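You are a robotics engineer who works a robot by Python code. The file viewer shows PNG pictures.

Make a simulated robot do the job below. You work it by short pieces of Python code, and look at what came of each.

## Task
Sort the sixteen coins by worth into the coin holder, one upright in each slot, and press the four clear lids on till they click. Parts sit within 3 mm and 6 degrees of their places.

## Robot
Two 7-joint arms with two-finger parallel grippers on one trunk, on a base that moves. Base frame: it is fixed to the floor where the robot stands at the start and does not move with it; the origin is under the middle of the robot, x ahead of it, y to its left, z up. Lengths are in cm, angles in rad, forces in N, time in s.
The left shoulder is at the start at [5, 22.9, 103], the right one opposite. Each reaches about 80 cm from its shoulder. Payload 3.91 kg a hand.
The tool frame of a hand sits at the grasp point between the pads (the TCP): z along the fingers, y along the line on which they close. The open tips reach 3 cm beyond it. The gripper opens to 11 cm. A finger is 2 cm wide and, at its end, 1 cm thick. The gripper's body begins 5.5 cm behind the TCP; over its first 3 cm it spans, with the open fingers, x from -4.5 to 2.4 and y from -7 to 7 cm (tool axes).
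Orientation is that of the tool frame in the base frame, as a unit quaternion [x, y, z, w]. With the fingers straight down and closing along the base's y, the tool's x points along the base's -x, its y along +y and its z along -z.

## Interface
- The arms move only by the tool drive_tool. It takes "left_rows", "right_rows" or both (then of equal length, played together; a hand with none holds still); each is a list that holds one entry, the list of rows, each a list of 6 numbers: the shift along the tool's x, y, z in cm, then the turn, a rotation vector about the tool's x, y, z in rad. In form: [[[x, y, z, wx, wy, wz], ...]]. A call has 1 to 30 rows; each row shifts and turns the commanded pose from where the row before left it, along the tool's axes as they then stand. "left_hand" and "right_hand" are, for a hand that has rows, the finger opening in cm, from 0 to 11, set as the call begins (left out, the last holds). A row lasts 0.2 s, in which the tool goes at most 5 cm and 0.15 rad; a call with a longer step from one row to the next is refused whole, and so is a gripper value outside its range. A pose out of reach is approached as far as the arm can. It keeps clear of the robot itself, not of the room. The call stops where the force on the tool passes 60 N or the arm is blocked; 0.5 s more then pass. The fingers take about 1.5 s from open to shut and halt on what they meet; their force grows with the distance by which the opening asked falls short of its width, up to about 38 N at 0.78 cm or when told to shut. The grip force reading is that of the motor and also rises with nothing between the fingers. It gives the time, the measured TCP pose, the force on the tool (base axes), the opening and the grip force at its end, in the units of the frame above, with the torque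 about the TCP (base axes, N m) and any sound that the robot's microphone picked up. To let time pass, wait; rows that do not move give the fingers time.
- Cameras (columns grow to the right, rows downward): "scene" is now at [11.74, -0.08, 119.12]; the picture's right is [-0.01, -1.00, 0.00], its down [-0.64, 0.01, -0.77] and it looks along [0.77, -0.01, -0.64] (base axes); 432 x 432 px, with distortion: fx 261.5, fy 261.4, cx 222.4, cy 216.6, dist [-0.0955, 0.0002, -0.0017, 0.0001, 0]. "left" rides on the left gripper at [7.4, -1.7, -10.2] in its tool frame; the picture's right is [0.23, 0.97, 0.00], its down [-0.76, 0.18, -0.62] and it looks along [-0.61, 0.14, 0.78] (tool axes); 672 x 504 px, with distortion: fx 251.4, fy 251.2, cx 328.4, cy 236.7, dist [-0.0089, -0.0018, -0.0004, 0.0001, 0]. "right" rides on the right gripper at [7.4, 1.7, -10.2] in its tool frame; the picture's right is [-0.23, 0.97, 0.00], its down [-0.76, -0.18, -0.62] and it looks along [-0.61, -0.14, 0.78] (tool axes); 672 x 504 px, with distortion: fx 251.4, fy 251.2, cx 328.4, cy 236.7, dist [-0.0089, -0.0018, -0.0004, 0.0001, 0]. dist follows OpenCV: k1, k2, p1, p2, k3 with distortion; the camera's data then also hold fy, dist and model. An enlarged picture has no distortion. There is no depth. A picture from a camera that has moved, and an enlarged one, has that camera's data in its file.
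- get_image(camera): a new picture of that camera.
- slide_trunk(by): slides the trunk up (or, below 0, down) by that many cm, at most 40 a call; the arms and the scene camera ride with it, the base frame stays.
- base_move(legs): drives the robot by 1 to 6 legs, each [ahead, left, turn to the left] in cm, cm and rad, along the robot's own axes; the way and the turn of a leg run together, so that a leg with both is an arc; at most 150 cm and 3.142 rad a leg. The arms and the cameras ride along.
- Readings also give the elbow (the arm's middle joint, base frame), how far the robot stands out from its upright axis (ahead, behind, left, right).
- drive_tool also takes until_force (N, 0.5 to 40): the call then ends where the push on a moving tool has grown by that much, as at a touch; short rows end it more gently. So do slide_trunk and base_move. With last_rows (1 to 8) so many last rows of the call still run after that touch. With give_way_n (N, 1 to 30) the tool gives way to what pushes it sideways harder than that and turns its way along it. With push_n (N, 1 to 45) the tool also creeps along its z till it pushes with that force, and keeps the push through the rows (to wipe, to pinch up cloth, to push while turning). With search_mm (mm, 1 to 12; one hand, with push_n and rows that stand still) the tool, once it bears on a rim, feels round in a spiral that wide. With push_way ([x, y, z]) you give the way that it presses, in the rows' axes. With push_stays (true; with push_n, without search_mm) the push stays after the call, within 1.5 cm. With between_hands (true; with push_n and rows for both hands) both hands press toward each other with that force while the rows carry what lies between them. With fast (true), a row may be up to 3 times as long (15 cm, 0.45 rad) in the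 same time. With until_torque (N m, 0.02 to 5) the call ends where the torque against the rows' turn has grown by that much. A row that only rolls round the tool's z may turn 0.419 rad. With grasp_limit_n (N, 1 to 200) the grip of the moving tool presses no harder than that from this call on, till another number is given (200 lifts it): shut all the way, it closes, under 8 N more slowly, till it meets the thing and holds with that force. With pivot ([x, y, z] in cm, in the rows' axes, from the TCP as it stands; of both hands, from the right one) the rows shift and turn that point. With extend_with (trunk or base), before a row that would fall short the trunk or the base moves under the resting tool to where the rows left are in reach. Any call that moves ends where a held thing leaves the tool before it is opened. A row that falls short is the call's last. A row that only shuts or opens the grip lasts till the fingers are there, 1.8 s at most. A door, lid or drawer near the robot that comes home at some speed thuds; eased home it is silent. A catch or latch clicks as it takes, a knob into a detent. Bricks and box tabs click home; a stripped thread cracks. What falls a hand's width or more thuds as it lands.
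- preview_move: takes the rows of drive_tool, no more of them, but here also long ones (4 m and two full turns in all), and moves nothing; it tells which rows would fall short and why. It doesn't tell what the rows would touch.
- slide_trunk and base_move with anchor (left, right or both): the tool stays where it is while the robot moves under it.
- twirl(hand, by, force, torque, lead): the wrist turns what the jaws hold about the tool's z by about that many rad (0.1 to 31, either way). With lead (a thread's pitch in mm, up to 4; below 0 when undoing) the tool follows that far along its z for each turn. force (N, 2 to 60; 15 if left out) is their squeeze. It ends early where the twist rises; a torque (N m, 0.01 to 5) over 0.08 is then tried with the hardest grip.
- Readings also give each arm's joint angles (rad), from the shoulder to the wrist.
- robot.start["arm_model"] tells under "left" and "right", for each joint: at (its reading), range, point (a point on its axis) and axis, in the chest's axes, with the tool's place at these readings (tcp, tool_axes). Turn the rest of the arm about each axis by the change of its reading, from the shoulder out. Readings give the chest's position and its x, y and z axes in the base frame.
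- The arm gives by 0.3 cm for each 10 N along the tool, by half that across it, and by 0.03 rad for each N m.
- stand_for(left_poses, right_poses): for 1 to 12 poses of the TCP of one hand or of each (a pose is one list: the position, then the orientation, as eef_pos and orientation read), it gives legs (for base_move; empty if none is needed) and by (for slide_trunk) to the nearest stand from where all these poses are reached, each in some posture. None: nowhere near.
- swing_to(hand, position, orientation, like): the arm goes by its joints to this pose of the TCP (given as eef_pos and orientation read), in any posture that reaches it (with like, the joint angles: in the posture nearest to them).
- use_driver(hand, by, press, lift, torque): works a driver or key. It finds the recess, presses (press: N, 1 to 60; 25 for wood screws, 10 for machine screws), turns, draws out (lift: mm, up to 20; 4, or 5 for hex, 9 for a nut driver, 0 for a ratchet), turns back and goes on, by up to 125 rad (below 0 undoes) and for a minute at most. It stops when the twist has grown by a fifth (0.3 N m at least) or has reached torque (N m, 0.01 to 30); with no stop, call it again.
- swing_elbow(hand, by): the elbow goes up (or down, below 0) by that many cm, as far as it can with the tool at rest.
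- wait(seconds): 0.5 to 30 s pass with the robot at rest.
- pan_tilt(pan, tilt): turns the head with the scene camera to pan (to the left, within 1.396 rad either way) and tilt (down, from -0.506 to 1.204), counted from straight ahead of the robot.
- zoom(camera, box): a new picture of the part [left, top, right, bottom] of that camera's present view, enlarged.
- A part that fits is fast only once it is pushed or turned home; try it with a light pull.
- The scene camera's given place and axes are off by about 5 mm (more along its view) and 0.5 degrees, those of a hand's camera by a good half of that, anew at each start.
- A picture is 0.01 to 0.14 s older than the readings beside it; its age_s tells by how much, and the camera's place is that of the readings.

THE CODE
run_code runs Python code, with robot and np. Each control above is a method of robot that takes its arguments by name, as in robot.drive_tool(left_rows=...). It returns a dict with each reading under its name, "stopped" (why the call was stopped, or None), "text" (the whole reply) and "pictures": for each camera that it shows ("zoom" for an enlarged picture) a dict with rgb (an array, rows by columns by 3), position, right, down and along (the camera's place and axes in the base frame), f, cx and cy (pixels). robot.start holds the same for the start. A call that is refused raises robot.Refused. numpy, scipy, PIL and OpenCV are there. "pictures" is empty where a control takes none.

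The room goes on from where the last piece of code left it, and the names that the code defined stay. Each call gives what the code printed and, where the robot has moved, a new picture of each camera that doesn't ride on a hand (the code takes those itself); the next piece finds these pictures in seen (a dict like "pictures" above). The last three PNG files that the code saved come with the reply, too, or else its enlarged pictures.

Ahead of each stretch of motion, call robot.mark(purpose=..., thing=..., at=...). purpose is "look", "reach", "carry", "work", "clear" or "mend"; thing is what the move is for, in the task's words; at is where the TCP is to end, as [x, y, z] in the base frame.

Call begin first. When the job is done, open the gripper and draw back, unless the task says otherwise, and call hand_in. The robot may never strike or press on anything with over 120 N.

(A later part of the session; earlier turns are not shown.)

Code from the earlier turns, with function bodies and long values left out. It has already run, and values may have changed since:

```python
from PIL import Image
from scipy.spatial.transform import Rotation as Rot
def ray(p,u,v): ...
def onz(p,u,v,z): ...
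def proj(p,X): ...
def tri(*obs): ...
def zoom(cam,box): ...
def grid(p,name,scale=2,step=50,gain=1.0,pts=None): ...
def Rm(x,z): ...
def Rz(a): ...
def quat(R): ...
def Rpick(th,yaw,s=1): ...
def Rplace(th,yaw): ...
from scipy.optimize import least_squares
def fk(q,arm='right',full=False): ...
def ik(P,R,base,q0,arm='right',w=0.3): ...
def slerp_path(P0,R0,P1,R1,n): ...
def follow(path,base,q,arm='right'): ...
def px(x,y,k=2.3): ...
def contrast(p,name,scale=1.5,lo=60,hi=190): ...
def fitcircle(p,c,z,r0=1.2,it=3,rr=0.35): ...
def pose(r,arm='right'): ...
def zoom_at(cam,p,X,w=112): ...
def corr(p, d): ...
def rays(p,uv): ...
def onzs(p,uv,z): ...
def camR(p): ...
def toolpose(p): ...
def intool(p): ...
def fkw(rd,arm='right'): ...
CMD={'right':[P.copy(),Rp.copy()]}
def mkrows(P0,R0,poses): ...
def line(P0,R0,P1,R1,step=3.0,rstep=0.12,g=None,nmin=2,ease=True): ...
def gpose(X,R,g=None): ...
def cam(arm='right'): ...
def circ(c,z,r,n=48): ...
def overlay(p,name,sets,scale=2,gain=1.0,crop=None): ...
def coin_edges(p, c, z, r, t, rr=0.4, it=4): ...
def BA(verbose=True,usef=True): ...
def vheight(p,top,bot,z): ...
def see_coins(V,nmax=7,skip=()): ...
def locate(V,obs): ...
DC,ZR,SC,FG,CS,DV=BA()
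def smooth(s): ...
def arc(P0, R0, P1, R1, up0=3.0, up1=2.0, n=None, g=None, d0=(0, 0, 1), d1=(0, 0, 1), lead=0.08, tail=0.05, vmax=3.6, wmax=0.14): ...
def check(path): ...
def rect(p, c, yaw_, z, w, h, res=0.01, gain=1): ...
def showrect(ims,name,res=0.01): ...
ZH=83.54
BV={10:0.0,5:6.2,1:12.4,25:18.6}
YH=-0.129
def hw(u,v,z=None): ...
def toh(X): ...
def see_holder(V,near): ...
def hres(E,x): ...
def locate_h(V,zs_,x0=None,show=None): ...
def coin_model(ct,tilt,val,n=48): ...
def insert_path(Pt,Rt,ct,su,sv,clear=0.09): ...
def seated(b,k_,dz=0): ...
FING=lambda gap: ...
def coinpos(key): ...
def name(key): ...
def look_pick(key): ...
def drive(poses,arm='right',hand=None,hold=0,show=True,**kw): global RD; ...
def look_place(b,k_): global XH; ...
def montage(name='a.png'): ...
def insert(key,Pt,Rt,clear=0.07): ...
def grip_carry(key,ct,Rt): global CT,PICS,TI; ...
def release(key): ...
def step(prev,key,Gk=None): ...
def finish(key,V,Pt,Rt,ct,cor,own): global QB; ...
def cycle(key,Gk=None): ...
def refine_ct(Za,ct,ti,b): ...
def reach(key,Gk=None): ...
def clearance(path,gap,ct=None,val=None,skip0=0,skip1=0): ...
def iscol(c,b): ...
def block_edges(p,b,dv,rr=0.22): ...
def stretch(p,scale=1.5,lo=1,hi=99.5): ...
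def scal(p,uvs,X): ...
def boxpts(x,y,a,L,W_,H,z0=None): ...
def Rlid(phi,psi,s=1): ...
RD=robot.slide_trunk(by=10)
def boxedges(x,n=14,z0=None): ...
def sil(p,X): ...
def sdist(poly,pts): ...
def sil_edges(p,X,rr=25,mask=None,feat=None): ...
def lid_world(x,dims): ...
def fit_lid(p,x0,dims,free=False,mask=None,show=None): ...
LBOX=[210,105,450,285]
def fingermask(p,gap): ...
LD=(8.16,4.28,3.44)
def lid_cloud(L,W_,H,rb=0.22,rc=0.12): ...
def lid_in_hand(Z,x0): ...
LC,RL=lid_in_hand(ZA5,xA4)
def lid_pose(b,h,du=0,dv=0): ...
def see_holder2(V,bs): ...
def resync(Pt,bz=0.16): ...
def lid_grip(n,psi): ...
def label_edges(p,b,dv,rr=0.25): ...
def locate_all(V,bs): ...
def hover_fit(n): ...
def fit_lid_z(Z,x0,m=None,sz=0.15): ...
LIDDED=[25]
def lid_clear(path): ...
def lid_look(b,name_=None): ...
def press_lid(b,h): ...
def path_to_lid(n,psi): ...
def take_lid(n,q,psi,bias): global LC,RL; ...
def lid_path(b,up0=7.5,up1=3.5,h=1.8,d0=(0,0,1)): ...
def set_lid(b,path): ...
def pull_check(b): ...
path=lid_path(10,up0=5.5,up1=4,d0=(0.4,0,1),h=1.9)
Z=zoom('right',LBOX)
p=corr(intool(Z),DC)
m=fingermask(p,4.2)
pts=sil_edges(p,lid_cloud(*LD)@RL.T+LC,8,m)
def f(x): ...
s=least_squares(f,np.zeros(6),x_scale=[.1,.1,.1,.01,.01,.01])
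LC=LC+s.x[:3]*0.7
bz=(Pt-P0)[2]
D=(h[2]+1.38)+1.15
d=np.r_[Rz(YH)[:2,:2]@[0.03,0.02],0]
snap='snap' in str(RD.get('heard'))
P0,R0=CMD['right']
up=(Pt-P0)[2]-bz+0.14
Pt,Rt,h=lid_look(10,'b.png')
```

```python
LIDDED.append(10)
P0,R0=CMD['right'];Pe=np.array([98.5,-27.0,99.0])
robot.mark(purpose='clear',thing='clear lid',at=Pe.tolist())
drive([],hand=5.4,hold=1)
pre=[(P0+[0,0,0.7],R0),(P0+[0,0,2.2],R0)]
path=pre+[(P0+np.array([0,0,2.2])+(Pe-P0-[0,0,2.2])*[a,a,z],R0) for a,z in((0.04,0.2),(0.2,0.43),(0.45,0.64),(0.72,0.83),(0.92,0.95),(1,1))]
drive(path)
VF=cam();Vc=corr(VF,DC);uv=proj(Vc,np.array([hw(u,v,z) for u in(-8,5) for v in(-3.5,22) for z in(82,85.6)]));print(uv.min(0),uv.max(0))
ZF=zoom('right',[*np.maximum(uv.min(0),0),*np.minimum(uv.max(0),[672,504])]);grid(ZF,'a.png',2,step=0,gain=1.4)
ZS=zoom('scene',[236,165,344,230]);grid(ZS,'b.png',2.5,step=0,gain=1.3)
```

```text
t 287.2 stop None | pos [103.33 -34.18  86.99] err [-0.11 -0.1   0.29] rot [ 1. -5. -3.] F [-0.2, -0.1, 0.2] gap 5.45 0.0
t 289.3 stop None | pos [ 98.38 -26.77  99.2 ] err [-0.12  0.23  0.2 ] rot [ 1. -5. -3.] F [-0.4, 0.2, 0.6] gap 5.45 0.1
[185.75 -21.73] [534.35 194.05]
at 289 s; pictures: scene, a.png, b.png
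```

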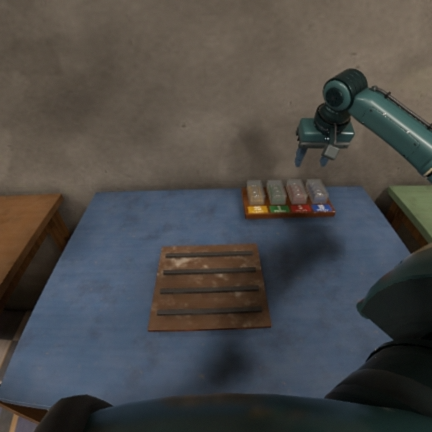

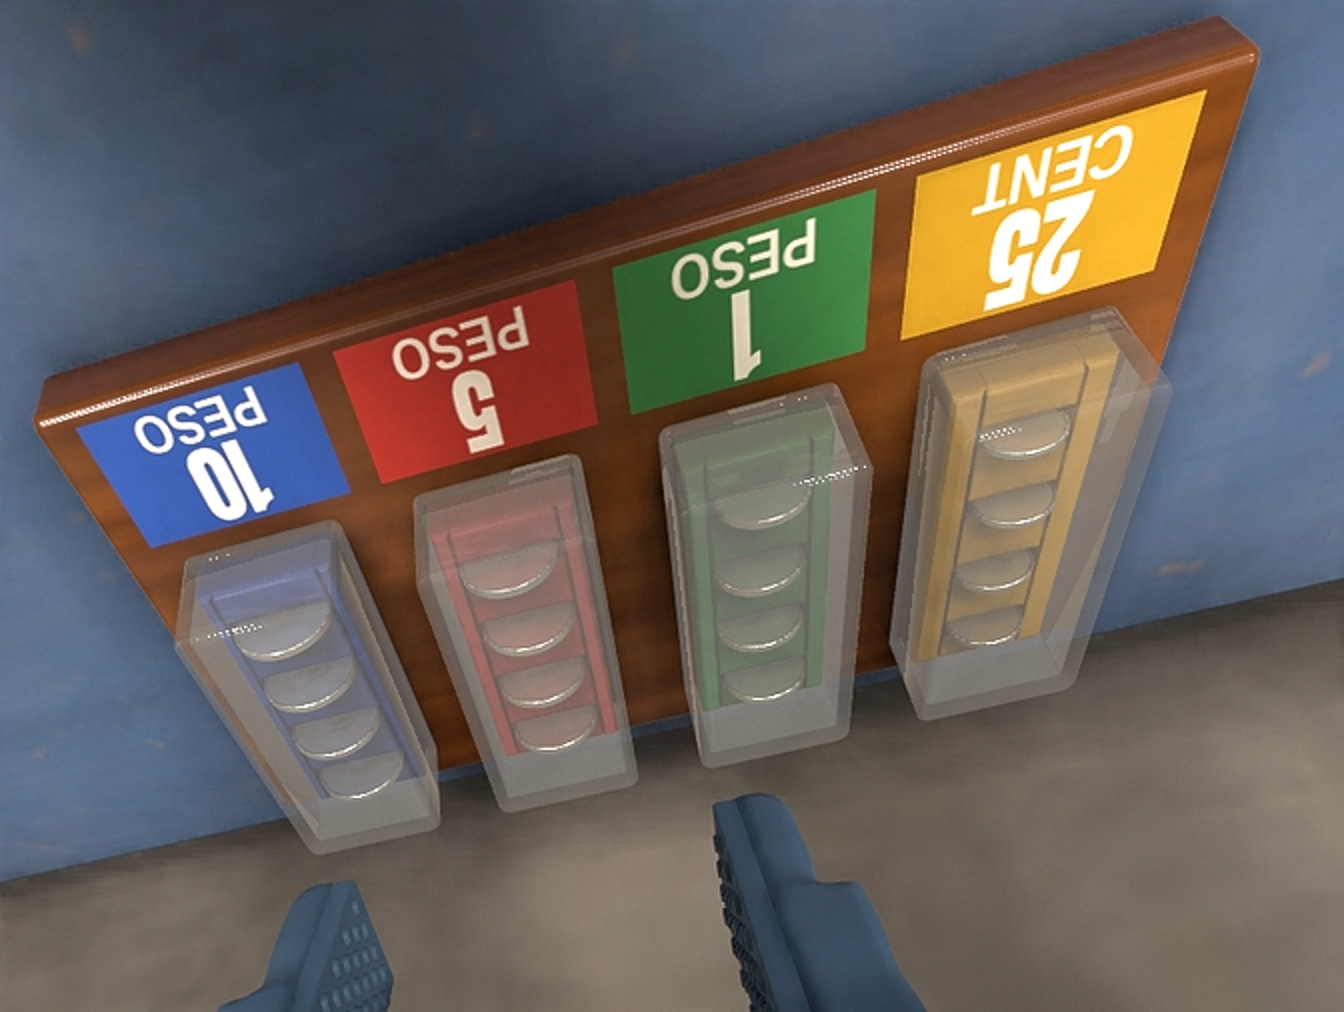

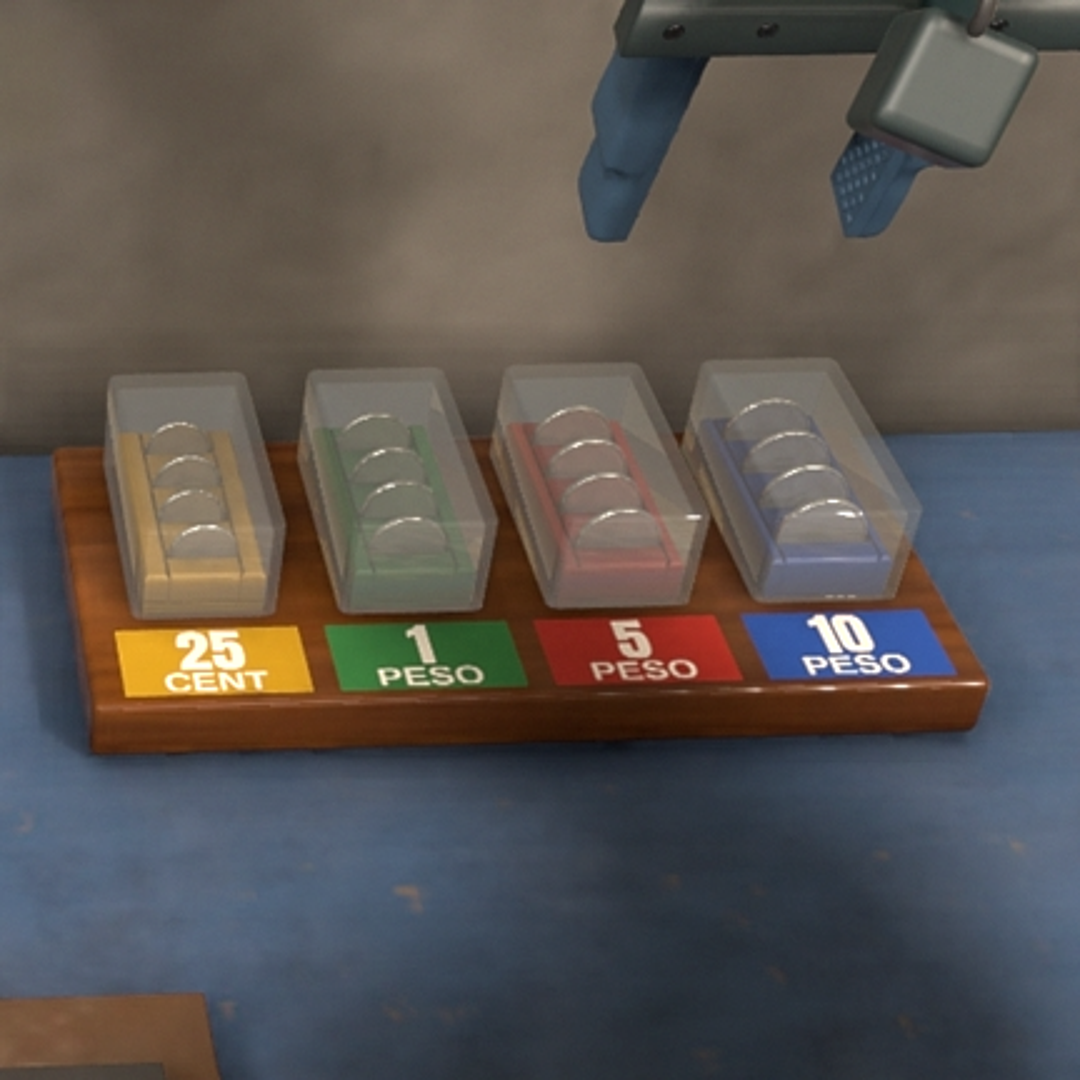

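```python
x,_=locate_all(VF,[])
W=Image.new('RGB',(1344,1344))
for i,(b,p) in enumerate(see_holder2(VF,[25,1,5,10])):
    c=proj(corr(VF,DC+x),hw(-0.3,BV[b],ZH+0.5))[0]
    p=zoom('right',[c[0]-60,c[1]-60,c[0]+60,c[1]+60]);pc=corr(p,DC+x)
    lidp=sil(pc,lid_cloud(*LD)@Rz(YH).T+hw(-0.05,BV[b]+0.02,ZH-1.38))
    im=overlay(pc,None,[(seated(b,j,-0.02)[::2],'red') for j in range(4)]+[(lidp,'lime')],scale=1,gain=1.5)
    W.paste(im,((i%2)*672,(i//2)*672))
W.save('a.png')
```

```text
fit [(30, 0.003), (29, 0.003), (30, 0.003), (24, 0.007)] [ 0.1  -0.54 -0.22  0.35 -1.77  2.23]
at 289 s; pictures: a.png
```

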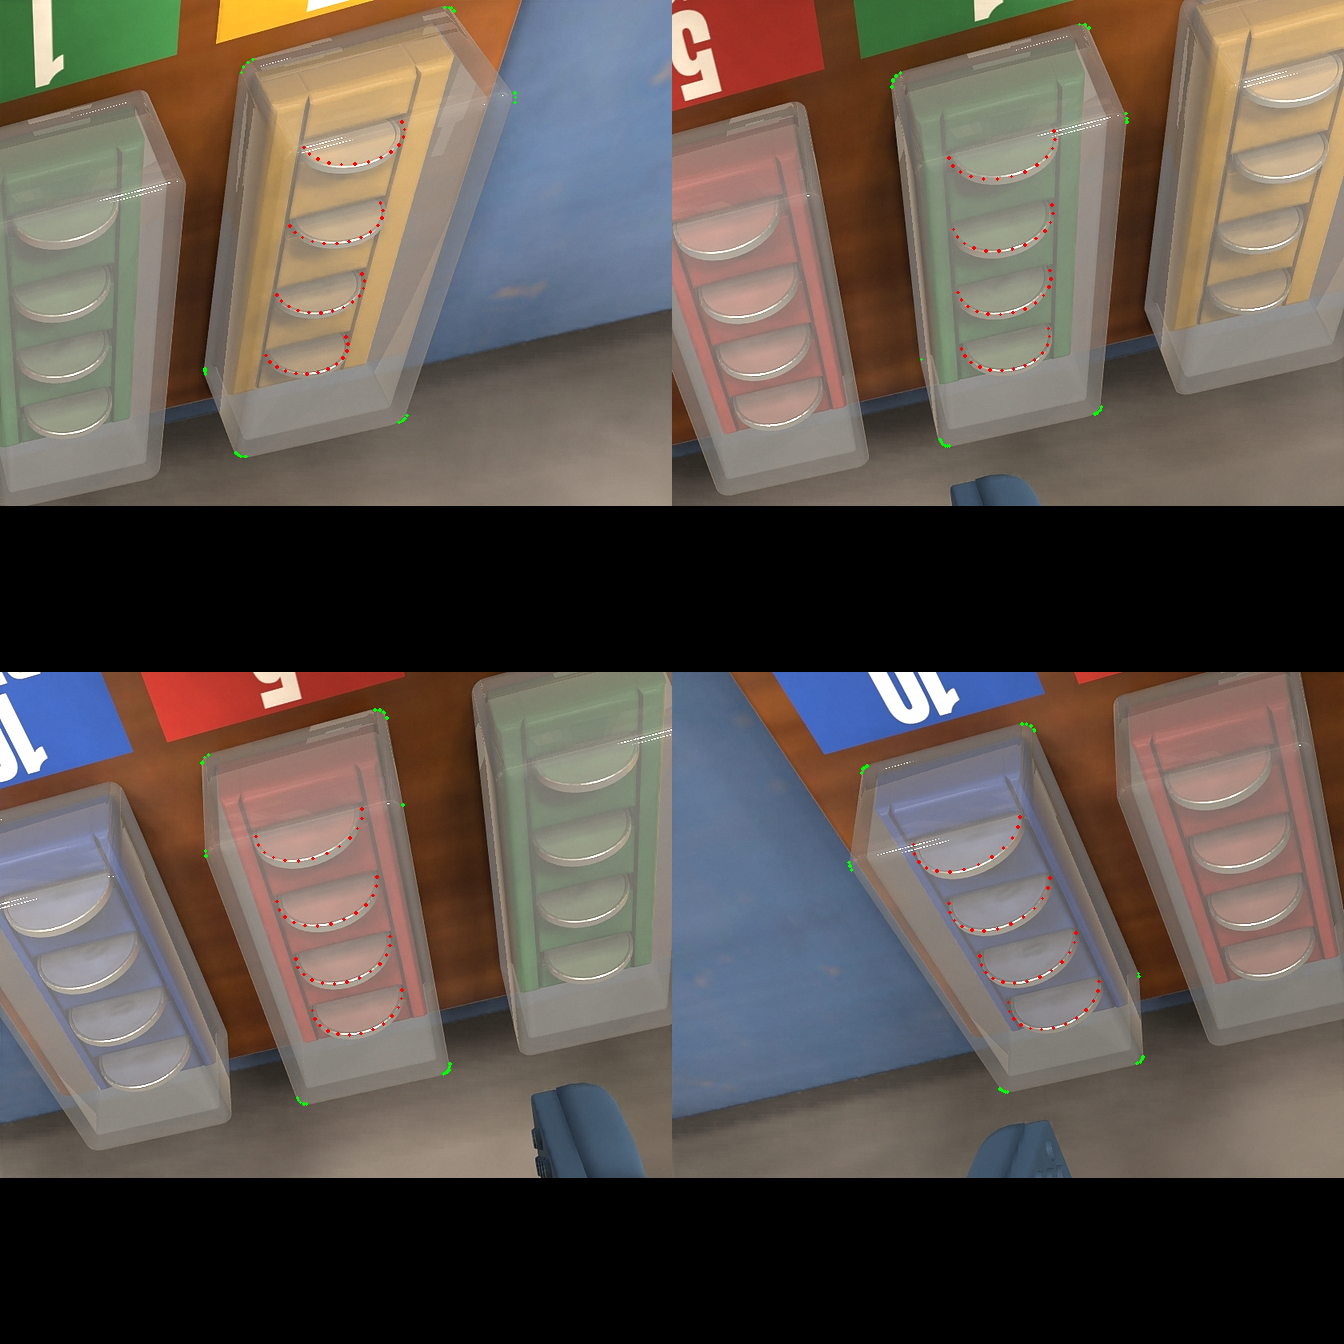

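Request:
hand_in()

```text
Handed in.
```

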